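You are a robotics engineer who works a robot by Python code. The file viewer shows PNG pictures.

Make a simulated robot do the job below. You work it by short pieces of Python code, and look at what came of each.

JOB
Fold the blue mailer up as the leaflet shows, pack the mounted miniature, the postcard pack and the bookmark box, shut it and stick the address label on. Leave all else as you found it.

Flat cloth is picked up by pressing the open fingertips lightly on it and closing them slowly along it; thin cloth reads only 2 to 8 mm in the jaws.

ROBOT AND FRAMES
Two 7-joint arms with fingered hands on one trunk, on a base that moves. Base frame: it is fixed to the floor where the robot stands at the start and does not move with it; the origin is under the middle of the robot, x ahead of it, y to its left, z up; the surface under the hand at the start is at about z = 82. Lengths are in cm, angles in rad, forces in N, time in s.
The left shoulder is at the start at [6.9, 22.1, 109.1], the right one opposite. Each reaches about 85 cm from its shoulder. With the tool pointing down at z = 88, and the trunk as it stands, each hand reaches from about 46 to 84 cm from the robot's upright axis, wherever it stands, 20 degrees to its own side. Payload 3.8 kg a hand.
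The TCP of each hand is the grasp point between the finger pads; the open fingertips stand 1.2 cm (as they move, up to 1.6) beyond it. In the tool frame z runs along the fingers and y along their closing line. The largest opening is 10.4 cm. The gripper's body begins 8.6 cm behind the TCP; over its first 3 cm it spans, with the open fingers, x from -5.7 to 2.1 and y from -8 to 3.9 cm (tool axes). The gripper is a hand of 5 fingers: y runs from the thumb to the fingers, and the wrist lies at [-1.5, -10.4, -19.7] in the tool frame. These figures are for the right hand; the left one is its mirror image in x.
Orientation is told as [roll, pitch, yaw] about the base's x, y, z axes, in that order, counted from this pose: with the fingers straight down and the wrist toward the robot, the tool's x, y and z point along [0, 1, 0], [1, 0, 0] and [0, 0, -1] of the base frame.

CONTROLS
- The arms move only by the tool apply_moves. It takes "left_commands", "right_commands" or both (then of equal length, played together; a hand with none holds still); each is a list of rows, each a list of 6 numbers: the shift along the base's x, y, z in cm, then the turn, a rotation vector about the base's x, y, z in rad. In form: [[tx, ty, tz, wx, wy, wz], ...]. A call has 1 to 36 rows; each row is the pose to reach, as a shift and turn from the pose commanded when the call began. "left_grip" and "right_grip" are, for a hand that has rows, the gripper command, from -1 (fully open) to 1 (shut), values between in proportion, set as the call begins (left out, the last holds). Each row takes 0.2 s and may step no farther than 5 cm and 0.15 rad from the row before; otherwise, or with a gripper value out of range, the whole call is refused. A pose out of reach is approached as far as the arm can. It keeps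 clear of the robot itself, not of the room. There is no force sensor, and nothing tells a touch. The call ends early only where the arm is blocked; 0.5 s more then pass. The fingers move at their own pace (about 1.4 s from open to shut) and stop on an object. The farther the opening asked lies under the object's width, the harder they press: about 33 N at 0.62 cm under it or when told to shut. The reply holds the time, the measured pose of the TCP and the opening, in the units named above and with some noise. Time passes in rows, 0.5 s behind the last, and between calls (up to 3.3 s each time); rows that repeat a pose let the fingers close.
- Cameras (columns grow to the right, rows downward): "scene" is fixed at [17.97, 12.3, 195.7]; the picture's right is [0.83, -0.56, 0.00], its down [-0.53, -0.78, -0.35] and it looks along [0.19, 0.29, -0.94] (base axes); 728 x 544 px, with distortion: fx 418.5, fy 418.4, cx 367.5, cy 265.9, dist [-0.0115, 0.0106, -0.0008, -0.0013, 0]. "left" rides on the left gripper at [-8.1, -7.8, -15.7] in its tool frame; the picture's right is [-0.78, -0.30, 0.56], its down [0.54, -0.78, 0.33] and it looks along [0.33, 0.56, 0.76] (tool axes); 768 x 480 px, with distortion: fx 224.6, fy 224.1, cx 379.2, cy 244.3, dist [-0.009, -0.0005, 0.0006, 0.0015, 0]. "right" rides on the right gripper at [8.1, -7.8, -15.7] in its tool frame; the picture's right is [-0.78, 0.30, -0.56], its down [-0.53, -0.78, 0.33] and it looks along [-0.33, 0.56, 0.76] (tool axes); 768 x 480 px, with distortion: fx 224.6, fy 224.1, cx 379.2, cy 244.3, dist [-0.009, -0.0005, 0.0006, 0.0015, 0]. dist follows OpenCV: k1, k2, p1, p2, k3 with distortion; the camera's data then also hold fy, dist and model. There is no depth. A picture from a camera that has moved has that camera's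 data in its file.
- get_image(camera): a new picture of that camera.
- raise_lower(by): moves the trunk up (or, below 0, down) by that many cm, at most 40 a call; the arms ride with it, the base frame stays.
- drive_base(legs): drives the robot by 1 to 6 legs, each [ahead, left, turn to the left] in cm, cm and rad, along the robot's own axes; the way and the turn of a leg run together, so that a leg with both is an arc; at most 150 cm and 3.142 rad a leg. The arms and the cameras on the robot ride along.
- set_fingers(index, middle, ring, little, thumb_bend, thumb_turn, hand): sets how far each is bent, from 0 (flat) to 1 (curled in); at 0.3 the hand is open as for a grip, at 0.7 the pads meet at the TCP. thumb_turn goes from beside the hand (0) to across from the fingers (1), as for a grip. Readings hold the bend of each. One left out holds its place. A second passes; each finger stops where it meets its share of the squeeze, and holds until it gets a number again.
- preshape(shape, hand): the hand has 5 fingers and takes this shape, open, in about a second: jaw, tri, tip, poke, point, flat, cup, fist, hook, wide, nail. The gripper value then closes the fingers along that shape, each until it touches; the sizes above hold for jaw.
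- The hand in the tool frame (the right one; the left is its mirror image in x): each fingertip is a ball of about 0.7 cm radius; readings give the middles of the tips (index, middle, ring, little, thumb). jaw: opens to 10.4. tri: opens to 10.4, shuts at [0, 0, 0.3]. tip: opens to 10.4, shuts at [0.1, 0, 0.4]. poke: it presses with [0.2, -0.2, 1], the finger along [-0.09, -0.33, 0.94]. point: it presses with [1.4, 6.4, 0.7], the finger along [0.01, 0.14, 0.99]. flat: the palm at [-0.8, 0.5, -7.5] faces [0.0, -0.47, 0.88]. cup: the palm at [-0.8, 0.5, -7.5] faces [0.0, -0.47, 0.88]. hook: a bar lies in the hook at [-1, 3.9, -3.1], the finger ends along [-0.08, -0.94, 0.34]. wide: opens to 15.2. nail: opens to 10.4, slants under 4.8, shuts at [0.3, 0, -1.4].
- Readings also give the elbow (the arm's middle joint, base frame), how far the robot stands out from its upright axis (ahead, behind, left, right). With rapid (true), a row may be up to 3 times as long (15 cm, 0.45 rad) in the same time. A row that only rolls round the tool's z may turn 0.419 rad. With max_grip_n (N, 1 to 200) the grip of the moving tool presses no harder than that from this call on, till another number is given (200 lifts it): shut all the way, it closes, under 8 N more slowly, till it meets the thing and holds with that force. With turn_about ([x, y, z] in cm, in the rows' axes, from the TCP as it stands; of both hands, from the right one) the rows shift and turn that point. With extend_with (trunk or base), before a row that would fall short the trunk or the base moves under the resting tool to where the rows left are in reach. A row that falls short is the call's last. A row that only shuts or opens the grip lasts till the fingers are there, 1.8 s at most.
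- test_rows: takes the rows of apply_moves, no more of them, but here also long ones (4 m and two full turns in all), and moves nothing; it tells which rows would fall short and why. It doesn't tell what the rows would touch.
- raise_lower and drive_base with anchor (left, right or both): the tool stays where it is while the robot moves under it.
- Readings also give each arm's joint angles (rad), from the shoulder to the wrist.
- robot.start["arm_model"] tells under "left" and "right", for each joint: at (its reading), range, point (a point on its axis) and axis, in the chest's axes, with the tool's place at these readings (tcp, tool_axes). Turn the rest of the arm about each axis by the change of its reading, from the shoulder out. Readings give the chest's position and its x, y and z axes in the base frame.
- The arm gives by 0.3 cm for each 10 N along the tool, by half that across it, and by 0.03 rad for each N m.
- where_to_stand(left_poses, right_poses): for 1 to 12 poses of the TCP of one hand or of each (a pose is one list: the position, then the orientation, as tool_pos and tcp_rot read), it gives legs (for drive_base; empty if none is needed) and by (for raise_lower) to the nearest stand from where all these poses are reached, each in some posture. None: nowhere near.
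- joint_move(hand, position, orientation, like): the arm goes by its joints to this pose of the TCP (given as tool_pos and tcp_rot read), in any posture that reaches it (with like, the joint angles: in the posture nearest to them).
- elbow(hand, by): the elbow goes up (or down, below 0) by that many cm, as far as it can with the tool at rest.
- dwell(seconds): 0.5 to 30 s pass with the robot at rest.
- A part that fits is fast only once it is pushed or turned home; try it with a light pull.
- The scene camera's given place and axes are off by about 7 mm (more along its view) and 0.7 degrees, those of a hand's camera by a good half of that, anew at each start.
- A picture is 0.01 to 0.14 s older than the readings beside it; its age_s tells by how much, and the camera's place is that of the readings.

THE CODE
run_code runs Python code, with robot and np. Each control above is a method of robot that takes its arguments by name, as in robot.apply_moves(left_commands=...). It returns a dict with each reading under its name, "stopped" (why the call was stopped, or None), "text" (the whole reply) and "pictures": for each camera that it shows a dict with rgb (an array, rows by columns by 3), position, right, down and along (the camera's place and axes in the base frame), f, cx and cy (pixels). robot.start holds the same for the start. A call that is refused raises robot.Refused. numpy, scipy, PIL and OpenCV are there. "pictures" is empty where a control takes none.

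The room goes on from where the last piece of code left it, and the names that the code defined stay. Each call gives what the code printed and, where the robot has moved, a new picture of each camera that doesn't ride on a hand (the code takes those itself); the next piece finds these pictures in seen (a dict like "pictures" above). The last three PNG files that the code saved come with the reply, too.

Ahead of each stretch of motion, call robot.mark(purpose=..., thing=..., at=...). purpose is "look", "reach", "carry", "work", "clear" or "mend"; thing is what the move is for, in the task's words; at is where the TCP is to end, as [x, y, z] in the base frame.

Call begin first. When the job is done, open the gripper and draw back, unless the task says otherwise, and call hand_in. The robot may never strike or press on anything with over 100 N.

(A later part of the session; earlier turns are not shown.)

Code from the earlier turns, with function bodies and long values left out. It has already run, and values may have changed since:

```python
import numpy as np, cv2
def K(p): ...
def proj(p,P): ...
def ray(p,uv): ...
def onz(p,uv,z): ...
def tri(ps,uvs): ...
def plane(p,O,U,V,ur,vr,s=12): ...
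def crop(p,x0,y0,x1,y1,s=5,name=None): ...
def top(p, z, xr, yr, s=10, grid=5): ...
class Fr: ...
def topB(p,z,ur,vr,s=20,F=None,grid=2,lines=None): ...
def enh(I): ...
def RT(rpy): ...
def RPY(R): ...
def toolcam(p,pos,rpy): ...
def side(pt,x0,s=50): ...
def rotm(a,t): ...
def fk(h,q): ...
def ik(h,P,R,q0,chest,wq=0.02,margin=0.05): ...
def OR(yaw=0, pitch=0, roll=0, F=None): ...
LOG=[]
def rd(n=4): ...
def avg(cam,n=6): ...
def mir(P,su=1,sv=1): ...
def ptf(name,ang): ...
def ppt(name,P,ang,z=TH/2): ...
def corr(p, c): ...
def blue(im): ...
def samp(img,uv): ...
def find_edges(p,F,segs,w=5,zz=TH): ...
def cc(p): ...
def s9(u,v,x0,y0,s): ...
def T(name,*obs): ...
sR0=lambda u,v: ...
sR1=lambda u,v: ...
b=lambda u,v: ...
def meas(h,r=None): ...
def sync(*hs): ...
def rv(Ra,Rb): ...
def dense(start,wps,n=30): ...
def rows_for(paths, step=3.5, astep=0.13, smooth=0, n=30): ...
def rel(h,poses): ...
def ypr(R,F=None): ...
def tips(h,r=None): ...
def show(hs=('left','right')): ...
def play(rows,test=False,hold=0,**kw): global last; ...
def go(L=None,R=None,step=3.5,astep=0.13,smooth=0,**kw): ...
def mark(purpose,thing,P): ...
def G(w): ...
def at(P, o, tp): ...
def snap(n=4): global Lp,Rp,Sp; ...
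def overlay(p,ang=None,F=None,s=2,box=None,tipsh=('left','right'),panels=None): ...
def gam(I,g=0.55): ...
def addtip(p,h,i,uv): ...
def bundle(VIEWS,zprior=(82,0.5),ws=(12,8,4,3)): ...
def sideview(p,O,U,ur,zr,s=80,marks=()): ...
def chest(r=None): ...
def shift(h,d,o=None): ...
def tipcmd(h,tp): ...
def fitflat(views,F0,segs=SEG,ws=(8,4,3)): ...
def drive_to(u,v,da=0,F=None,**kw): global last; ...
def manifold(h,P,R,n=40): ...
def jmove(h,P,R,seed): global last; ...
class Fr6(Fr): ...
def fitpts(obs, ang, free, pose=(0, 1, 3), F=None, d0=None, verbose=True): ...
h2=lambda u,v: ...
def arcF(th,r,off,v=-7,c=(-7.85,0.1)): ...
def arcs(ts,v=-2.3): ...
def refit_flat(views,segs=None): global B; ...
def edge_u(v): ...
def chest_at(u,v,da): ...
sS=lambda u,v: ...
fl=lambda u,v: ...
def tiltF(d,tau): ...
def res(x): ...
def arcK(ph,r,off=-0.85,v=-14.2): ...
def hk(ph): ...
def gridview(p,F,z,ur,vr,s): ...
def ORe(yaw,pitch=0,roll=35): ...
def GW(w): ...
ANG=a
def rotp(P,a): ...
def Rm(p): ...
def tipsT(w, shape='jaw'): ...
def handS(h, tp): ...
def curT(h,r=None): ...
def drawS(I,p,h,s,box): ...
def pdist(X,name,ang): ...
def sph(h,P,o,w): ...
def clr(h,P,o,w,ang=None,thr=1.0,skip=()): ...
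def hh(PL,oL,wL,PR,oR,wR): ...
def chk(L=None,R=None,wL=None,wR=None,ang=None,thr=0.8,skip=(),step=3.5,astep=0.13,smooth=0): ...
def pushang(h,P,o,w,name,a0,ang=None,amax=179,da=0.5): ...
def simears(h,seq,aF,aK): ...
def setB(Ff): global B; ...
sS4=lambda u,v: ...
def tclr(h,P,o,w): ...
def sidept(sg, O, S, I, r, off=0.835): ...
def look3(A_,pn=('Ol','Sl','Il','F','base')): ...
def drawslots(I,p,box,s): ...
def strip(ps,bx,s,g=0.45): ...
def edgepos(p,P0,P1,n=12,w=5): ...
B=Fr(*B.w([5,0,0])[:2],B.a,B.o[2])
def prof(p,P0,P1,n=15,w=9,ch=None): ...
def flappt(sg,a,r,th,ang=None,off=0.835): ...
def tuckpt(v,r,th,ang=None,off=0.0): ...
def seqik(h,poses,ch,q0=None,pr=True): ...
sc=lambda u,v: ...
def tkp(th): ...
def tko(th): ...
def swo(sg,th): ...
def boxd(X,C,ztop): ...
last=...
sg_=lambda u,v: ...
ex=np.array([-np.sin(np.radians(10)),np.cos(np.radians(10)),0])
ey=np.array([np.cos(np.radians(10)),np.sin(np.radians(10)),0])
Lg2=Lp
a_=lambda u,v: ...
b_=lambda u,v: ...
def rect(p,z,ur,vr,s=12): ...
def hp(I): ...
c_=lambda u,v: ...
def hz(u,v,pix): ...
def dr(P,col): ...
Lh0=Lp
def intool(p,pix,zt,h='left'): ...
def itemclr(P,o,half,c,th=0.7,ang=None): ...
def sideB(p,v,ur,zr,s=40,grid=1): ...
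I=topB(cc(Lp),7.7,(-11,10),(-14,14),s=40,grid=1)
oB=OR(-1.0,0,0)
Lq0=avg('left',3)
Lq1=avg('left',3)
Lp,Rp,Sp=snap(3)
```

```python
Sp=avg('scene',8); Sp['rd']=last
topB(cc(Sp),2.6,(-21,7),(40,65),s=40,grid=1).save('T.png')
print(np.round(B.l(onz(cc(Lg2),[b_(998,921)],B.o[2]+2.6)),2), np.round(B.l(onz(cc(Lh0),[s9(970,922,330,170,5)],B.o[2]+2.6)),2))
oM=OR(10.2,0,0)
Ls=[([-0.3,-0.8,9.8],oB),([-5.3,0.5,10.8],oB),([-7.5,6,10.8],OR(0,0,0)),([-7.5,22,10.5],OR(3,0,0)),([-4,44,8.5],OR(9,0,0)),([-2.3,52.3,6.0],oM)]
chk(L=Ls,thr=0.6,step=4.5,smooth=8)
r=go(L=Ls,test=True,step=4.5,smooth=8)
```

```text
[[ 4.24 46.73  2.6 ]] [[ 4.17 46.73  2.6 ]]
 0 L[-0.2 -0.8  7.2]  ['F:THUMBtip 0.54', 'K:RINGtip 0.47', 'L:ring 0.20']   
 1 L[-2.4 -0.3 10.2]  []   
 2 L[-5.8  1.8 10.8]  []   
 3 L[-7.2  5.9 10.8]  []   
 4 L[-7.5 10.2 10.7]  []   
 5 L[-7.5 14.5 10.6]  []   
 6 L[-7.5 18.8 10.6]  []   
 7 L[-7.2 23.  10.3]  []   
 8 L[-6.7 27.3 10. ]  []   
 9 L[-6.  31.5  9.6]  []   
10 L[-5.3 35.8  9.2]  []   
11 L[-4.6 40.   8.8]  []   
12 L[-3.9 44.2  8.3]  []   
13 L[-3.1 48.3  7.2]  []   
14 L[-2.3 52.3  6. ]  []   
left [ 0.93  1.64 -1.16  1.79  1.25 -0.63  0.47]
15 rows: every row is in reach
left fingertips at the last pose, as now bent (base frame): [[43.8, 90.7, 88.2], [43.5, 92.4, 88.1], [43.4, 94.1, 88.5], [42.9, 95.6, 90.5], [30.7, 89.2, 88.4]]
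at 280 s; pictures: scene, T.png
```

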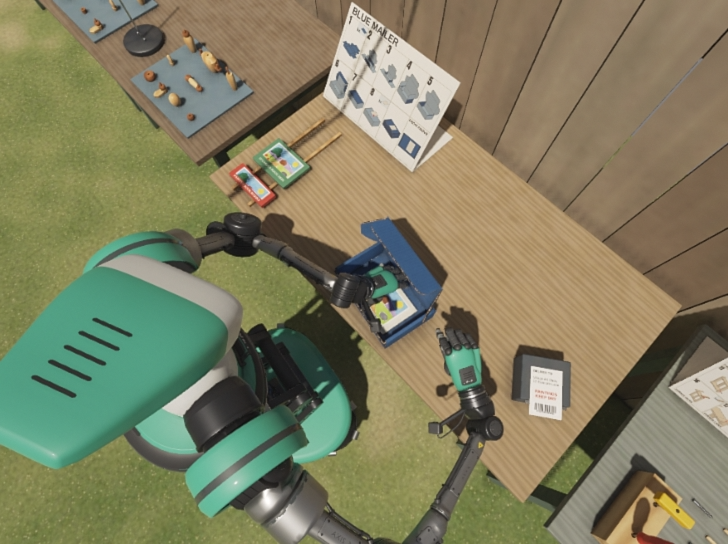

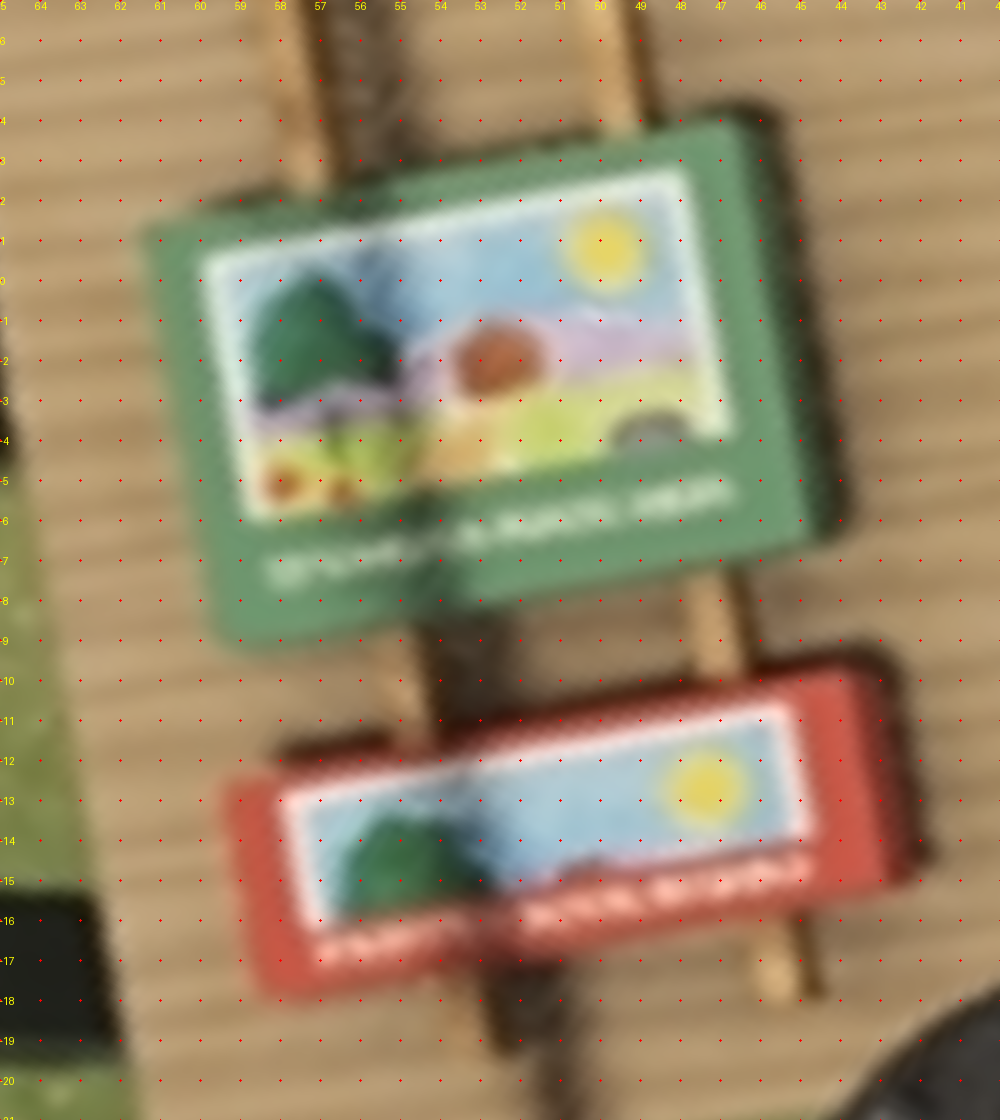

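```python
Cp=np.array([-2.28,53.25,0])
Pg=Cp-0.7*ex+0.1*ey+[0,0,2.15]
mark('reach','postcard pack',Pg)
Ls=[([-0.3,-0.8,9.8],oB),([-5.3,0.5,10.8],oB),([-7.5,6,10.8],OR(0,0,0)),([-7.5,22,10.5],OR(3,0,0)),([-4,44,9],OR(9,0,0)),(Pg+[0,0,3.3],oM)]
go(L=Ls,step=[2.2,3,4,4.5,4.5,3],smooth=6,left_grip=GW(11.55)); show(('left',)); print(curT('left'))
Lp,Rp,Sp=snap(5)
topB(cc(Lp),2.6,(-13,7),(41,65),s=40,grid=1).save('T.png'); crop(Rp,150,170,310,280,8).save('R.png')
```

```text
["left joints allow a turn about the tool's z of: [0.0, -2.967]"]
left: tcp [-2.27 52.34  5.56] ypr [10.  -0.1 -0.2] dev [-0.21 -0.24  0.11] [-0.004  0.    -0.004] w 11.42 idx [ 4.2  52.84  5.6 ] mid [ 3.93 54.54  5.38] thumb [-8.71 51.24  5.73]
   bend [0.27, 0.27, 0.26, 0.22, 0.16, 0.97] q [0.298, 1.684, -0.592, 1.784, 1.286, -0.555, 0.497] elbow [-43.  52.  38.]
[[ 0.63  6.46 -0.04]
 [-1.09  6.49  0.17]
 [-2.82  6.52 -0.29]
 [-4.29  6.4  -2.33]
 [-0.04 -6.53 -0.16]]
at 284 s; pictures: scene, T.png, R.png
```

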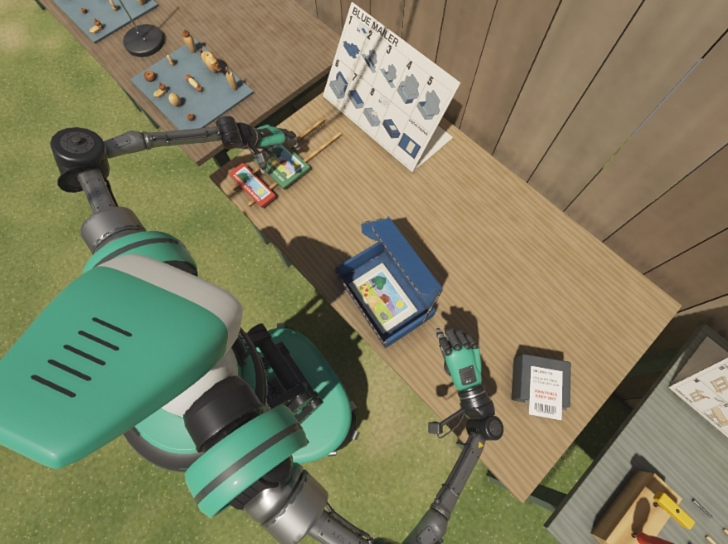

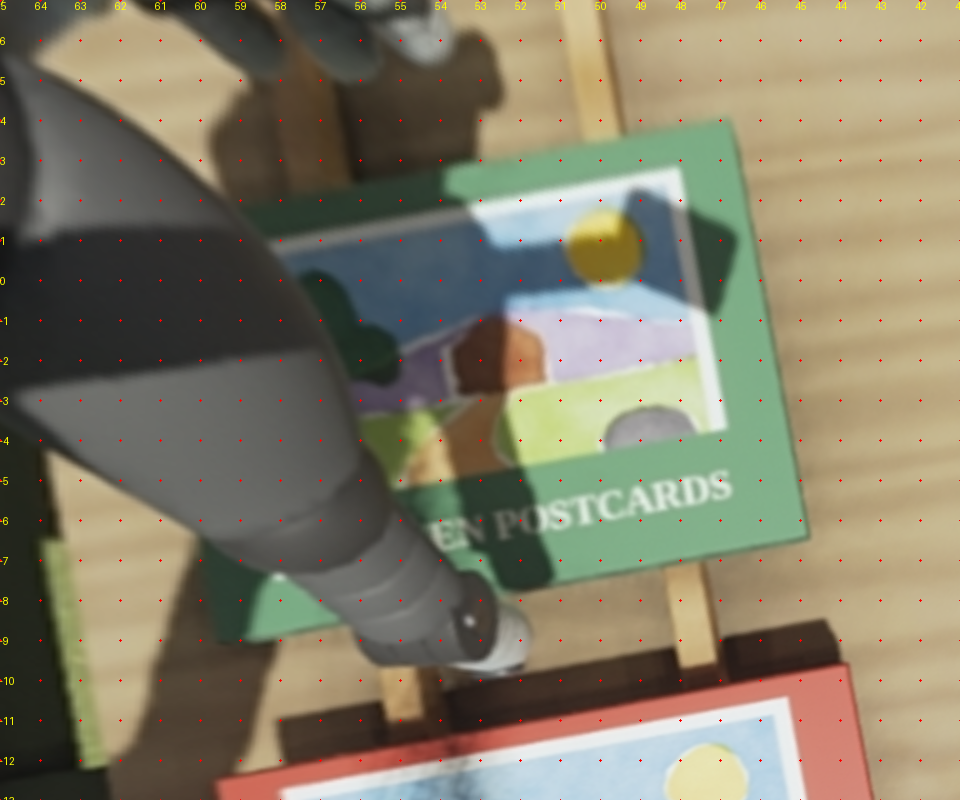

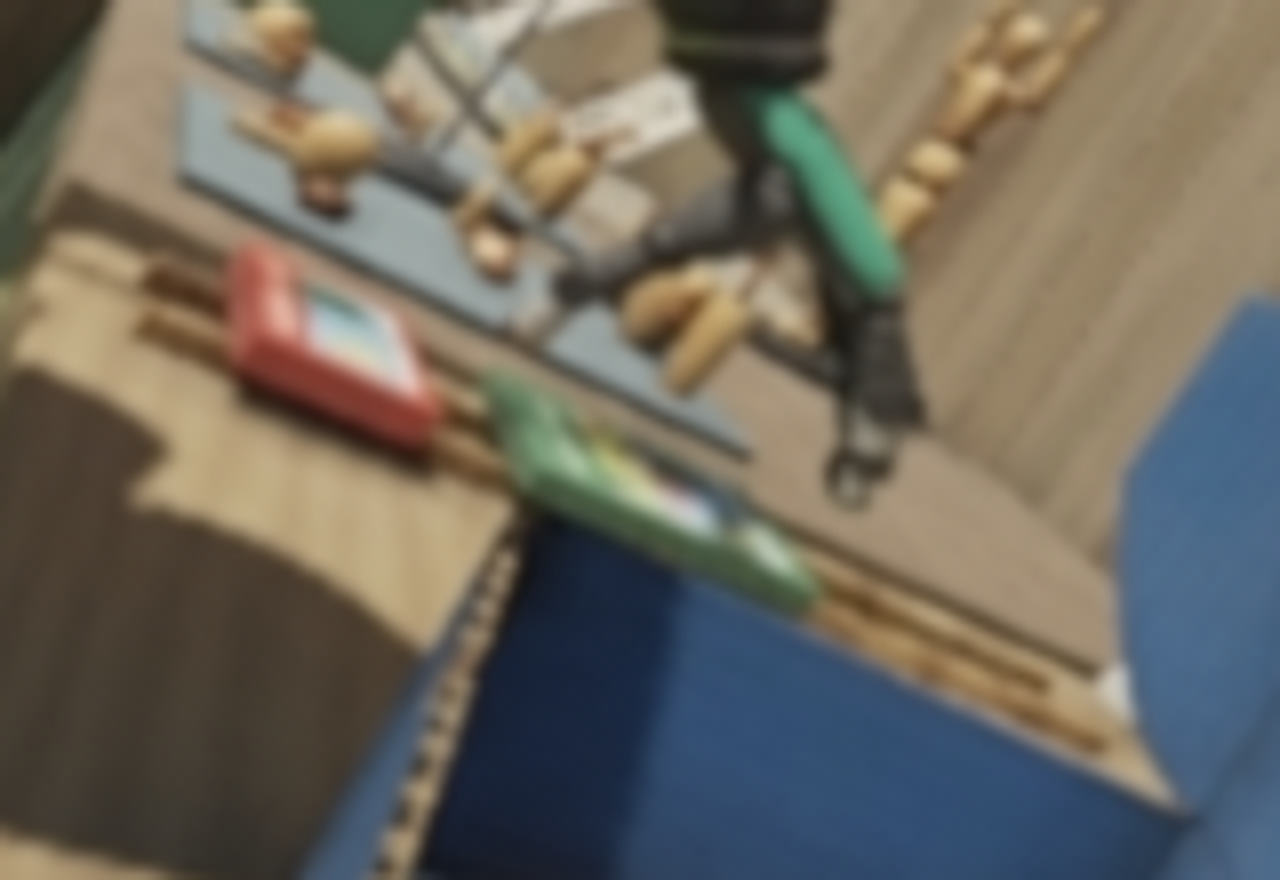

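```python
Pg=np.array([-2.5,53.2,2.1])-0.65*ex+0.08*ey
go(L=[(Pg,oM)],step=1.3)
mark('carry','postcard pack',[0,-0.6,2])
go(L=[(Pg,oM)],left_grip=1,max_grip_n=12,hold=4); show(('left',))
Lh0=avg('left',2); Lh0['rd']=last
go(L=[(Pg+[0,0,1.0],oM),(Pg+[-0.4,-1,4.0],oM)],step=[0.5,1.5]); show(('left',)); print(curT('left'))
Lp,Rp,Sp=snap(4)
strip([Lh0,Lp],(310,160,560,420),3,0.9).save('L.png'); crop(Rp,150,170,310,280,8).save('R.png')
```

```text
["left joints allow a turn about the tool's z of: [0.0, -2.967]"]
["left joints allow a turn about the tool's z of: [0.0, -2.967]"]
left: tcp [-2.44 52.39  2.26] ypr [10.1  0.1 -0.3] dev [-0.13 -0.18  0.16] [-0.005 -0.002 -0.002] w 10.28 idx [ 3.5  52.87  2.07] mid [ 3.09 54.49  1.85] thumb [-8.37 51.38  2.19]
   bend [0.29, 0.31, 0.31, 0.36, 0.31, 0.97] q [0.274, 1.614, -0.611, 1.742, 1.206, -0.525, 0.518] elbow [-43.  52.  36.]
["left joints allow a turn about the tool's z of: [0.0, -2.793]"]
left: tcp [-2.87 51.49  6.03] ypr [10.1  0.1 -0.1] dev [-0.16 -0.09 -0.07] [-0.002 -0.001 -0.002] w 10.38 idx [ 3.01 51.84  5.72] mid [ 2.66 53.59  5.62] thumb [-8.8  50.47  5.96]
   bend [0.29, 0.31, 0.31, 0.36, 0.3, 0.97] q [0.298, 1.73, -0.607, 1.834, 1.265, -0.543, 0.559] elbow [-43.  52.  40.]
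[[ 0.68  5.85  0.32]
 [-1.1   5.81  0.41]
 [-2.9   5.82 -0.06]
 [-4.3   5.25 -1.64]
 [-0.04 -6.02  0.06]]
at 288 s; pictures: scene, L.png, R.png
```

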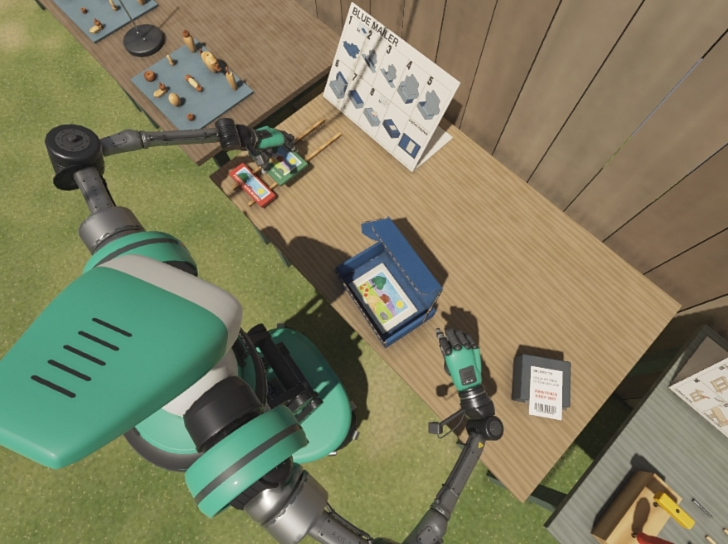

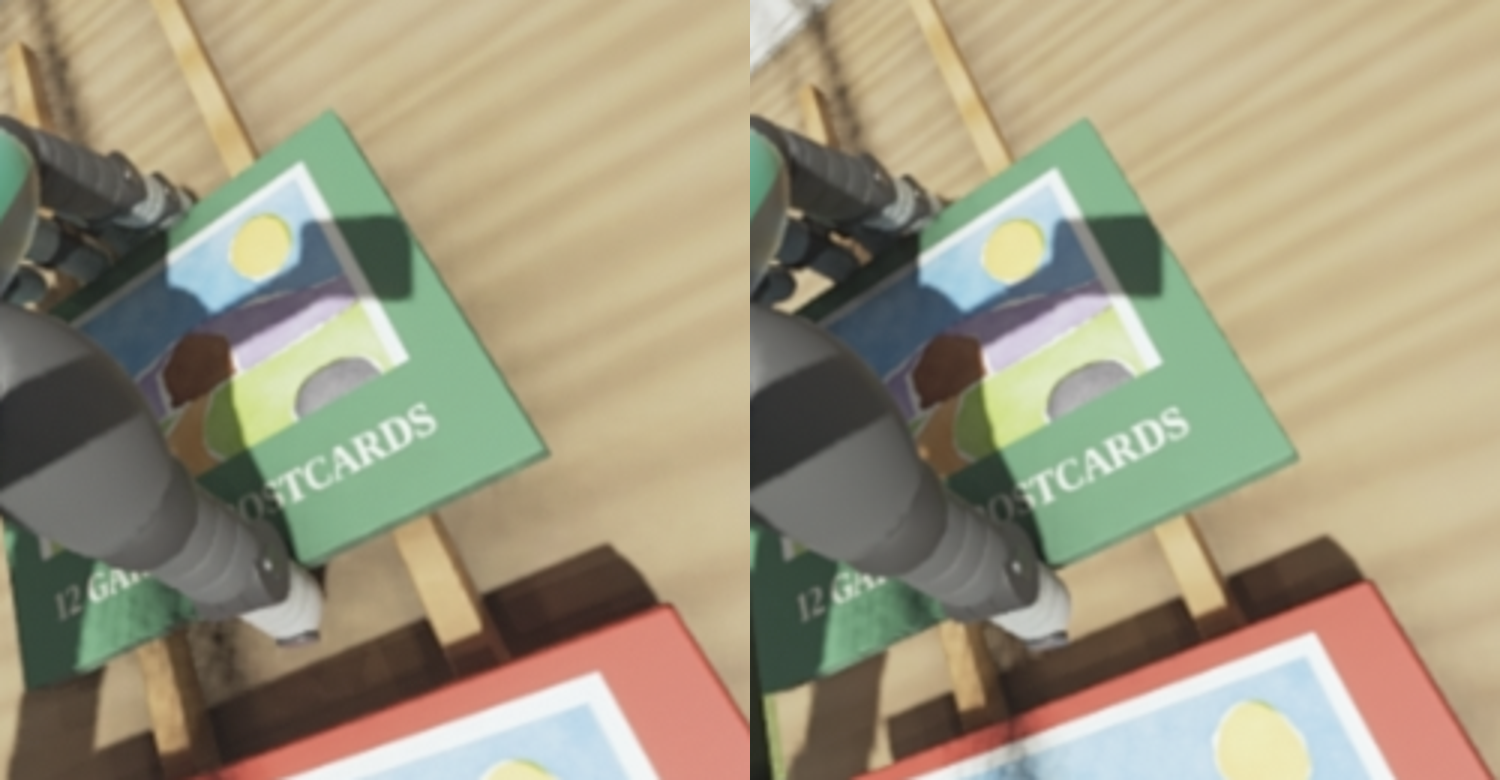

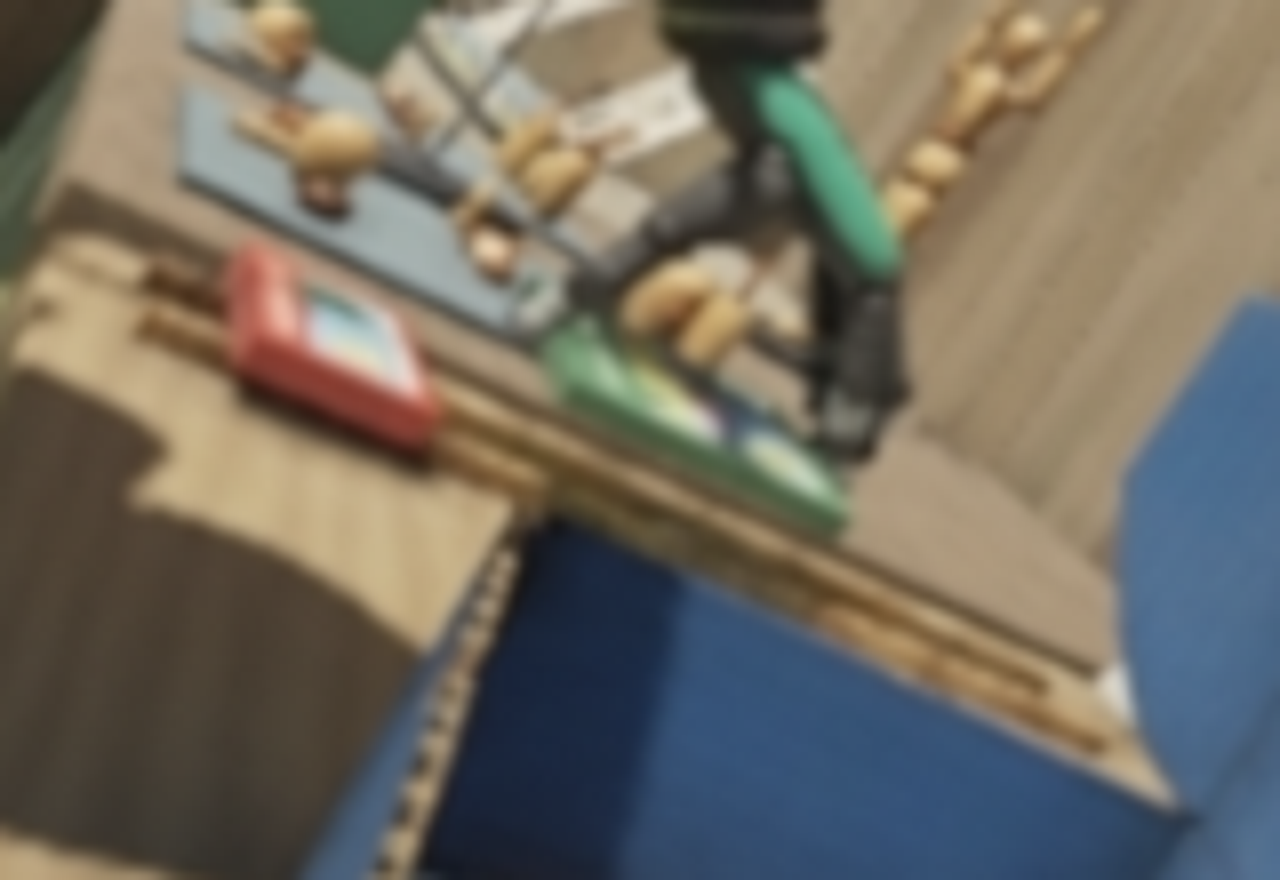

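```python
Ls=[([-4.5,43,9.3],OR(8,0,0)),([-7.3,22,11],OR(2,0,0)),([-7.3,4,11],OR(0,0,0)),([-5.0,-0.4,11],oB),([-0.3,-0.6,9.6],oB),([0.1,-0.6,5.5],oB),([0.15,-0.6,3.0],oB),([0.15,-0.6,1.95],oB)]
rows=rows_for({'left':[(B.w(p),o) for p,o in Ls]},[3,4,4,2.8,2.2,1.8,1.3,0.6],0.13,6)['left']
print([(np.round(B.l(P),1).tolist(),c,c2) for P,o in rows for c,c2 in [(itemclr(B.l(P),o,(7.5,5.3),np.array([0.7,0,-0.35]),1.3),clr('left',B.l(P),o,curT('left'),thr=0.5))] if c or c2])
go(L=Ls,step=[3,4,4,2.8,2.2,1.8,1.3,0.6],smooth=6); show(('left',))
Lq0=avg('left',3); Lq0['rd']=last
mark('clear','postcard pack',[0,-0.6,10])
go(L=[([0.1,-0.6,1.95],oB)],left_grip=GW(11.2),hold=2)
go(L=[([0.05,-0.6,4.0],oB)],step=1.0); show(('left',))
Lp,Rp,Sp=snap(3)
strip([Lq0,Lp],(280,140,620,440),2,0.6).save('L.png')
```

```text
[([0.1, -0.6, 4.5], {}, ['K:ring 0.47']), ([0.1, -0.6, 3.2], {}, ['K:ring 0.43']), ([0.2, -0.6, 2.5], {'base': 1.41}, ['K:ring 0.42']), ([0.2, -0.6, 2.0], {'base': 0.82}, ['K:ring 0.41'])]
["left joints allow a turn about the tool's z of: [3.84, -0.873]"]
left: tcp [ 0.16 -0.75  2.35] ypr [-1.1  0.5 -0.2] dev [ 0.01 -0.15  0.4 ] [-0.004 -0.008 -0.001] w 9.73 idx [ 5.92 -1.47  2.09] mid [5.95 0.25 2.01] thumb [-5.85 -0.6   2.24]
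   bend [0.3, 0.31, 0.32, 0.36, 0.34, 0.97] q [0.813, 0.3, -1.134, 1.848, 0.197, -1.555, 1.096] elbow [-24.  30.  15.]
["left joints allow a turn about the tool's z of: [3.84, -0.873]"]
["left joints allow a turn about the tool's z of: [3.84, -0.698]"]
left: tcp [ 0.02 -0.59  4.01] ypr [-1.   0.1 -0.1] dev [-0.03  0.01  0.01] [-0.001 -0.001 -0.   ] w 11.21 idx [ 6.34 -1.36  3.91] mid [6.34 0.47 3.82] thumb [-6.32 -0.44  4.05]
   bend [0.28, 0.28, 0.28, 0.26, 0.38, 0.97] q [0.846, 0.297, -1.126, 1.876, 0.232, -1.604, 1.094] elbow [-24.  30.  16.]
at 296 s; pictures: scene, L.png
```

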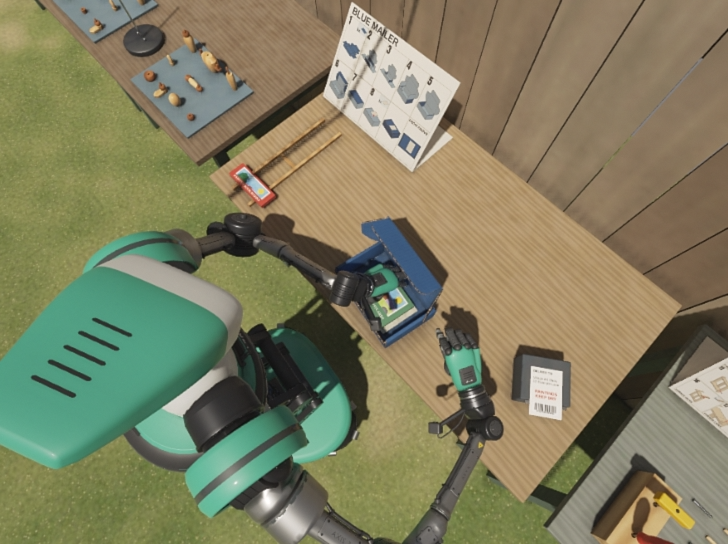

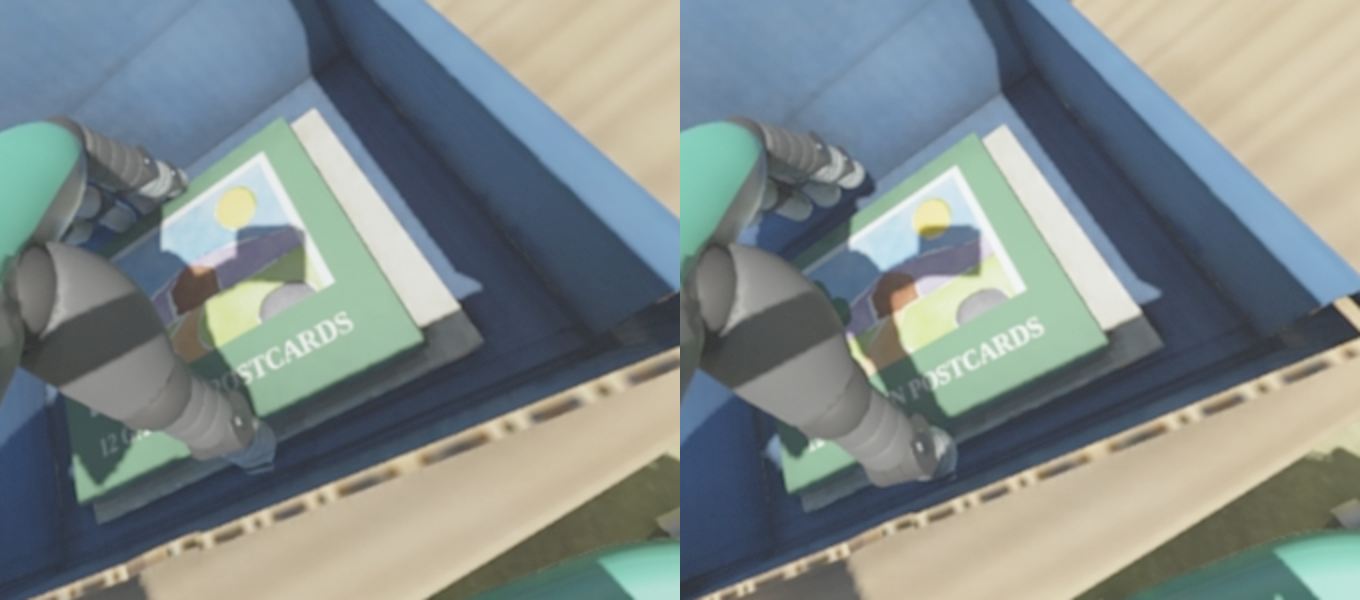

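```python
Pg=np.array([-13.7,51.2,2.35])-0.6*ex
mark('reach','bookmark box',Pg)
Ls=[([-0.5,-0.6,9.8],oB),([-4.5,1.5,10.8],oB),([-6.5,8,10.8],OR(0,0,0)),([-7.5,22,10.5],OR(3,0,0)),([-11,42,9],OR(9,0,0)),(Pg+[0,0,3.4],oM)]
r=go(L=Ls+[(Pg,oM)],step=[2.2,3,4,4.5,4.5,3,2],smooth=6,test=True)
if 'every row' in r['text']:
    go(L=Ls,step=[2.2,3,4,4.5,4.5,3],smooth=6,left_grip=GW(7.0)); show(('left',)); print(curT('left'))
    Lp,Rp,Sp=snap(4)
    topB(cc(Lp),2.8,(-22,-4),(40,63),s=40,grid=1).save('T.png')
```

```text
19 rows: every row is in reach
left fingertips at the last pose, as now bent (base frame): [[32.3, 89.2, 84.4], [32.0, 90.9, 84.3], [31.7, 92.4, 84.7], [31.3, 94.0, 86.6], [19.7, 87.7, 84.6]]
["left joints allow a turn about the tool's z of: [6.283, -2.443]"]
left: tcp [-13.69  50.61   5.78] ypr [10.  -0.  -0.1] dev [-0.09  0.    0.03] [-0.001 -0.    -0.003] w 7.19 idx [-9.52 50.73  5.4 ] mid [-9.78 52.42  5.41] thumb [-17.95  49.83   5.46]
   bend [0.43, 0.43, 0.43, 0.44, 0.42, 0.99] q [0.363, 2.122, -0.998, 2.138, 0.827, -0.182, 1.131] elbow [-47.  49.  49.]
[[ 0.61  4.13  0.38]
 [-1.1   4.16  0.37]
 [-2.75  4.23  0.02]
 [-4.19  4.27 -1.29]
 [ 0.03 -4.33  0.32]]
at 300 s; pictures: scene, T.png
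```

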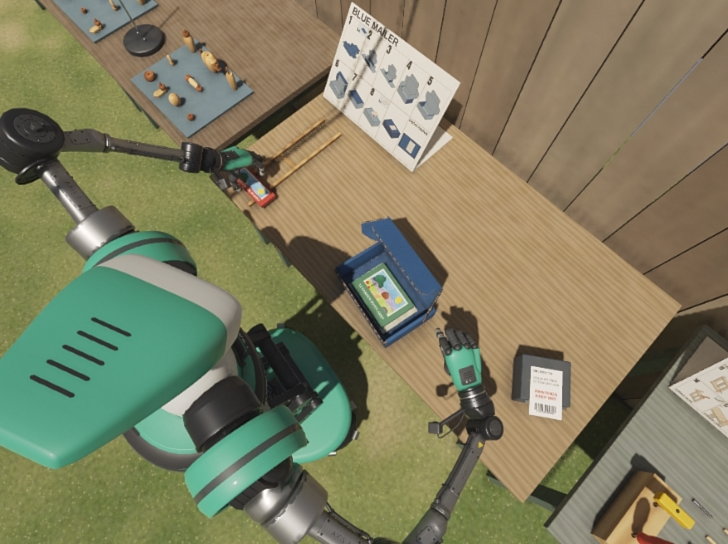

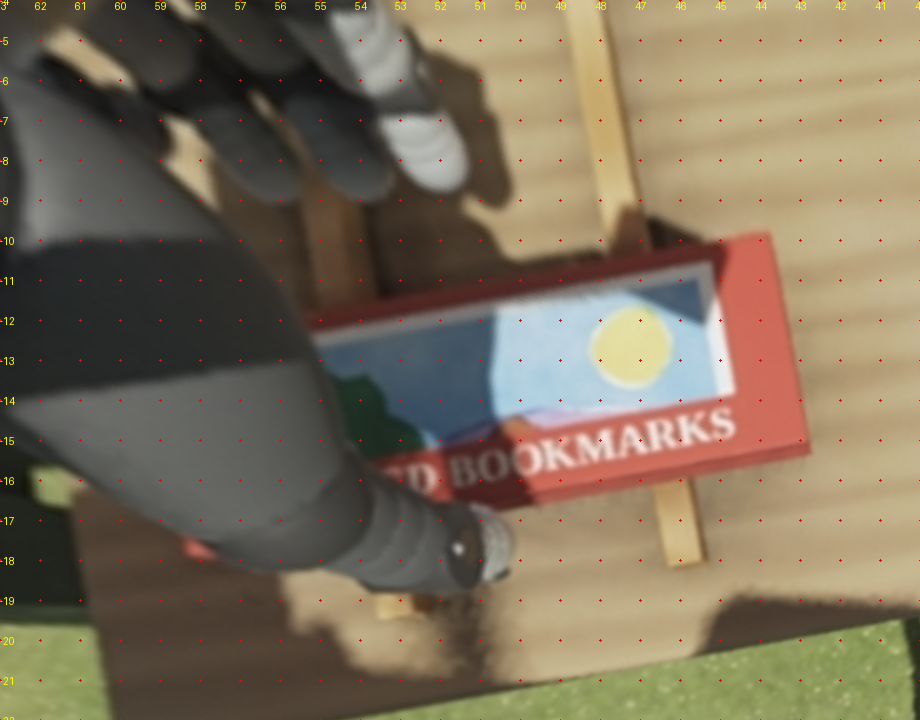

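```python
go(L=[(Pg,oM)],step=1.3)
mark('carry','bookmark box',[0.8,-0.6,3.7])
go(L=[(Pg,oM)],left_grip=1,max_grip_n=12,hold=4); show(('left',))
go(L=[(Pg+[0,0,1.0],oM),(Pg+[0.3,-1.5,4.5],oM)],step=[0.6,2]); show(('left',))
Lh0=avg('left',2); Lh0['rd']=last
crop(Lh0,310,160,560,420,3).save('L0.png')
if 4.5<last['left_grip_width']<5.8:
    Ls=[([-10.5,41,10],OR(8,0,0)),([-6,22,11],OR(2,0,0)),([-5,5,11],OR(0,0,0)),([-2.5,0,10.8],oB),([0.5,-0.6,8.5],oB),([0.8,-0.6,5],oB),([0.8,-0.6,3.7],oB)]
    stp=[3.5,4,4,2.8,2.2,1.6,0.6]
    rows=rows_for({'left':[(B.w(p),o) for p,o in Ls]},stp,0.13,6)['left']
    bad=[(np.round(B.l(P),1).tolist(),c,c2) for P,o in rows for c,c2 in [(itemclr(B.l(P),o,(8,2.7),np.array([0.7,0,-0.45]),1.7),clr('left',B.l(P),o,curT('left'),thr=0.8))] if c or c2]
    print(bad)
    if not bad:
        go(L=Ls,step=stp,smooth=6); show(('left',))
        Lq0=avg('left',3); crop(Lq0,280,140,620,440,3).save('L.png')
```

```text
["left joints allow a turn about the tool's z of: [6.283, -2.443]"]
["left joints allow a turn about the tool's z of: [6.283, -2.443]"]
left: tcp [-13.6   50.62   2.32] ypr [10.  -0.  -0.1] dev [-0.    0.01 -0.03] [-0.001 -0.    -0.003] w 4.8 idx [-10.72  50.57   1.88] mid [-11.04  52.25   2.01] thumb [-17.04  49.91   1.98]
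   bend [0.53, 0.54, 0.54, 0.44, 0.51, 0.99] q [0.463, 1.993, -1.108, 2.093, 0.698, -0.237, 1.159] elbow [-47.  51.  46.]
["left joints allow a turn about the tool's z of: [6.283, -2.443]"]
left: tcp [-13.35  48.92   6.74] ypr [10.  -0.  -0.1] dev [-0.06 -0.19 -0.11] [-0.001 -0.    -0.003] w 4.76 idx [-10.47  48.87   6.3 ] mid [-10.8   50.55   6.43] thumb [-16.79  48.2    6.4 ]
   bend [0.53, 0.54, 0.54, 0.44, 0.5, 1.0] q [0.394, 2.135, -0.979, 2.196, 0.841, -0.237, 1.136] elbow [-47.  49.  50.]
[]
["left joints allow a turn about the tool's z of: [3.665, -0.698]"]
left: tcp [ 0.76 -0.65  3.7 ] ypr [-0.8  0.3 -0.2] dev [-0.04 -0.05 -0.  ] [-0.003 -0.005  0.003] w 4.74 idx [ 3.59 -1.25  3.28] mid [3.7  0.41 3.39] thumb [-2.75 -0.67  3.42]
   bend [0.53, 0.53, 0.53, 0.44, 0.51, 1.0] q [0.829, 0.281, -1.101, 1.847, 0.213, -1.587, 1.07] elbow [-24.  30.  15.]
at 308 s; pictures: scene, L0.png, L.png
```

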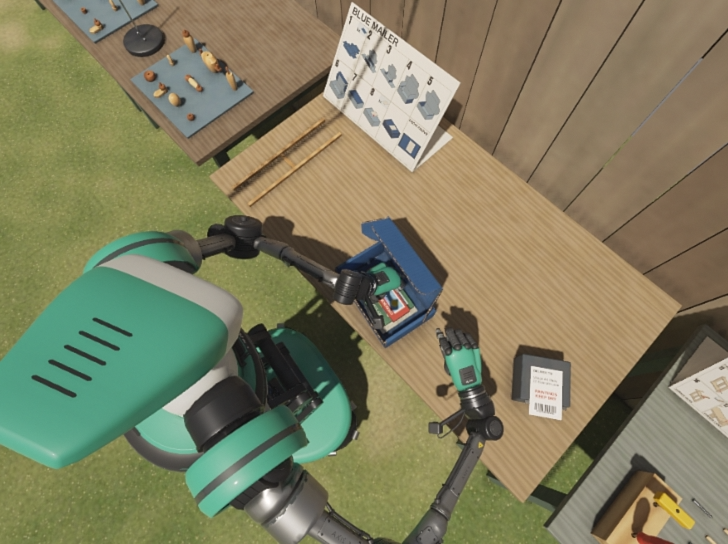

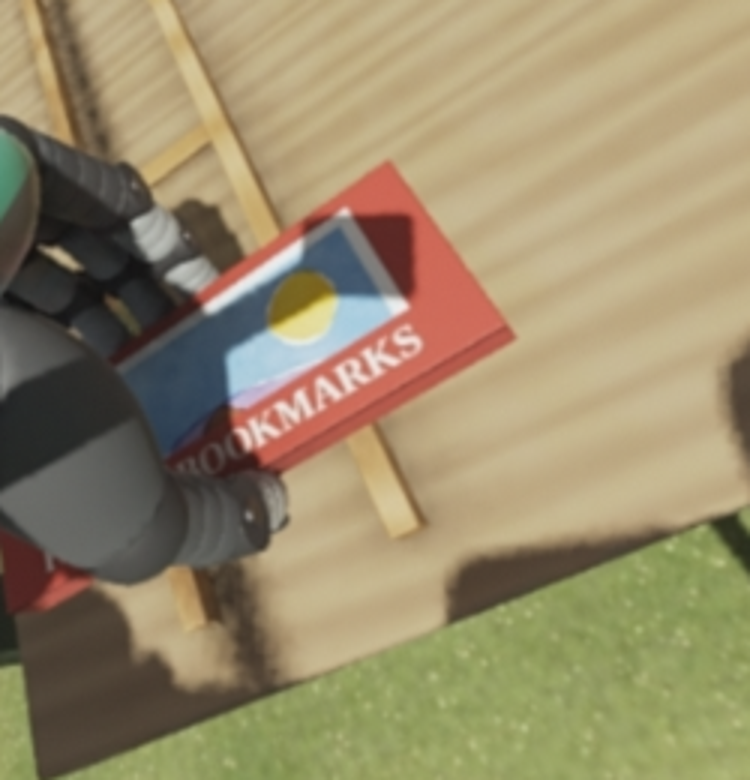

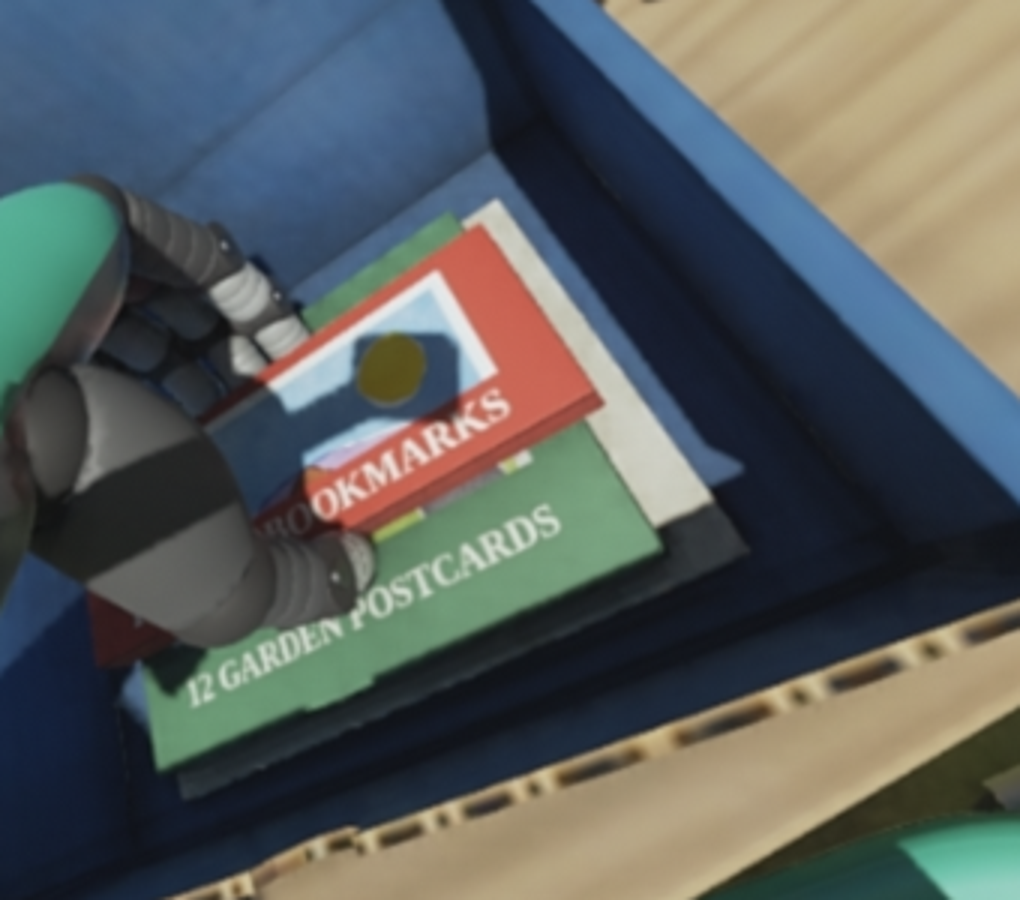

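```python
go(L=[([0.8,-0.6,3.4],oB)],step=0.3); show(('left',))
mark('clear','bookmark box',[-2,20,18])
go(L=[([0.6,-0.6,3.5],oB)],left_grip=GW(6.3),hold=2)
Ls=[([0.3,-0.6,6.5],oB),([-2,1,11],OR(-4,0,0)),([-5.5,9,13.5],OR(-22,14,0)),([-5,17,16],OR(-50,38,0)),([-2,21,18],OR(-70,55,0))]
chk(L=Ls,wL=6.3,thr=1.2,smooth=6)
r=go(L=Ls,step=[1.5,3,4,4,4],smooth=6,test=True)
```

```text
["left joints allow a turn about the tool's z of: [3.665, -0.698]"]
left: tcp [ 0.84 -0.59  3.44] ypr [-0.7  0.3 -0.1] dev [0.04 0.01 0.04] [-0.002 -0.005  0.005] w 4.74 idx [ 3.67 -1.18  3.01] mid [3.78 0.48 3.13] thumb [-2.7  -0.64  3.11]
   bend [0.53, 0.53, 0.54, 0.44, 0.51, 1.0] q [0.826, 0.281, -1.105, 1.841, 0.209, -1.58, 1.072] elbow [-24.  30.  15.]
["left joints allow a turn about the tool's z of: [3.665, -0.698]"]
 0 L[ 0.1 -0.4  6.9]  []   
 1 L[-1.4  0.6  9.9]  []   
 2 L[-2.7  2.5 11.5]  []   
 3 L[-3.8  5.1 12.3]  []   
 4 L[-4.9  7.7 13.1]  []   
 5 L[-5.4  9.8 13.8] IK0.3 []   
 6 L[-5.3 11.4 14.3] IK0.6 []   
 7 L[-5.2 13.  14.8]  []   
 8 L[-5.1 14.6 15.3]  []   
 9 L[-5.  16.2 15.8]  []   
10 L[-4.5 17.6 16.3]  []   
11 L[-3.7 18.7 16.9]  []   
12 L[-2.8 19.9 17.4]  []   
13 L[-2. 21. 18.]  []   
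left [ 0.2   0.48  0.19  1.8   2.   -1.35 -1.18]
16 rows: every row is in reach
left fingertips at the last pose, as now bent (base frame): [[37.3, 56.4, 103.0], [38.9, 57.0, 102.9], [40.3, 57.8, 103.2], [41.7, 58.9, 104.8], [36.4, 61.0, 96.6]]
at 310 s; pictures: scene
```

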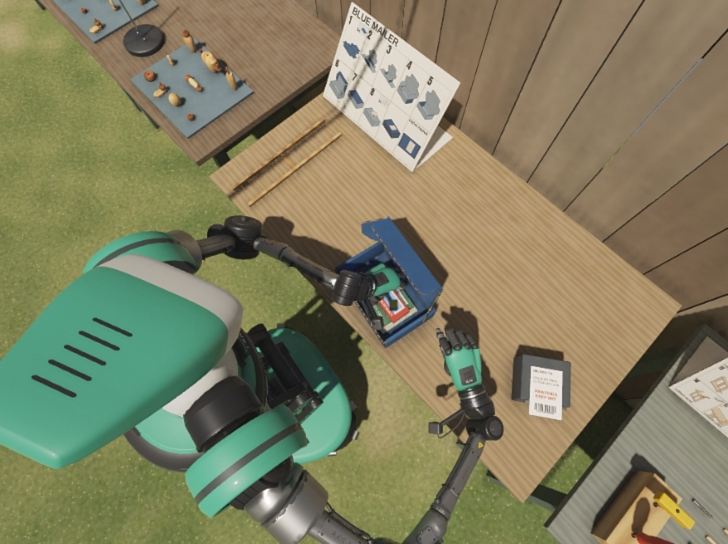

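```python
Ls=[([0.3,-0.6,6.5],oB),([-2,1,11],OR(-4,0,0)),([-5.0,9,13.5],OR(-24,8,0)),([-4.5,17,16],OR(-52,32,0)),([-1,21,18.5],OR(-72,55,0))]
mark('reach','mailer: lid',[4.5,14,19])
go(L=Ls,step=[1.8,3,4,4,4],smooth=6)
last=robot.preshape(shape='poke',hand='left'); LOG.append(last); show()
Lp,Rp,Sp=snap(5)
an=dict(ANG)
gam(overlay(Lp,an,B,3,(280,100,700,400),panels=['L','Dl','T','Dr','Ol','K','Or','F']),0.7).save('L.png');gam(overlay(Rp,an,B,3,(100,150,500,430),panels=['L','Dl','T','Dr','Ol','Or','K','F']),0.7).save('R.png');gam(overlay(Sp,an,B,5,(310,180,490,380),panels=['L','Dl','T','Dr','Ol','Or','F']),0.7).save('S.png')
```

```text
["left joints allow a turn about the tool's z of: [2.094, -1.047]"]
left: tcp [-1.01 21.03 18.65] ypr [-71.8  54.9   0.1] dev [-0.01  0.03  0.15] [ 0.001 -0.     0.005] w 0.02 idx [-0.63 19.84 19.39] mid [-1.25 24.94 20.82] thumb [-4.53 20.11 23.54]
   bend [0.6, 0.91, 0.93, 0.92, 0.0, 0.08] q [0.264, 0.925, -0.169, 1.751, 2.484, -1.063, -1.443] elbow [-39.  46.  19.]
right: tcp [  3.07 -17.92  16.08] ypr [74.3 59.8 -0.1] dev [-0.14 -0.06 -0.03] [-0.003 -0.     0.004] w 0.03 idx [  2.93 -17.59  16.01] mid [  2.78 -22.29  18.14] thumb [  1.53 -21.37  17.91]
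   bend [0.71, 0.93, 0.95, 0.96, 1.0, 1.0] q [0.668, 1.244, -0.899, 1.587, 0.04, 1.033, 1.145] elbow [-32. -48.  27.]
at 315 s; pictures: scene, L.png, R.png, S.png
```

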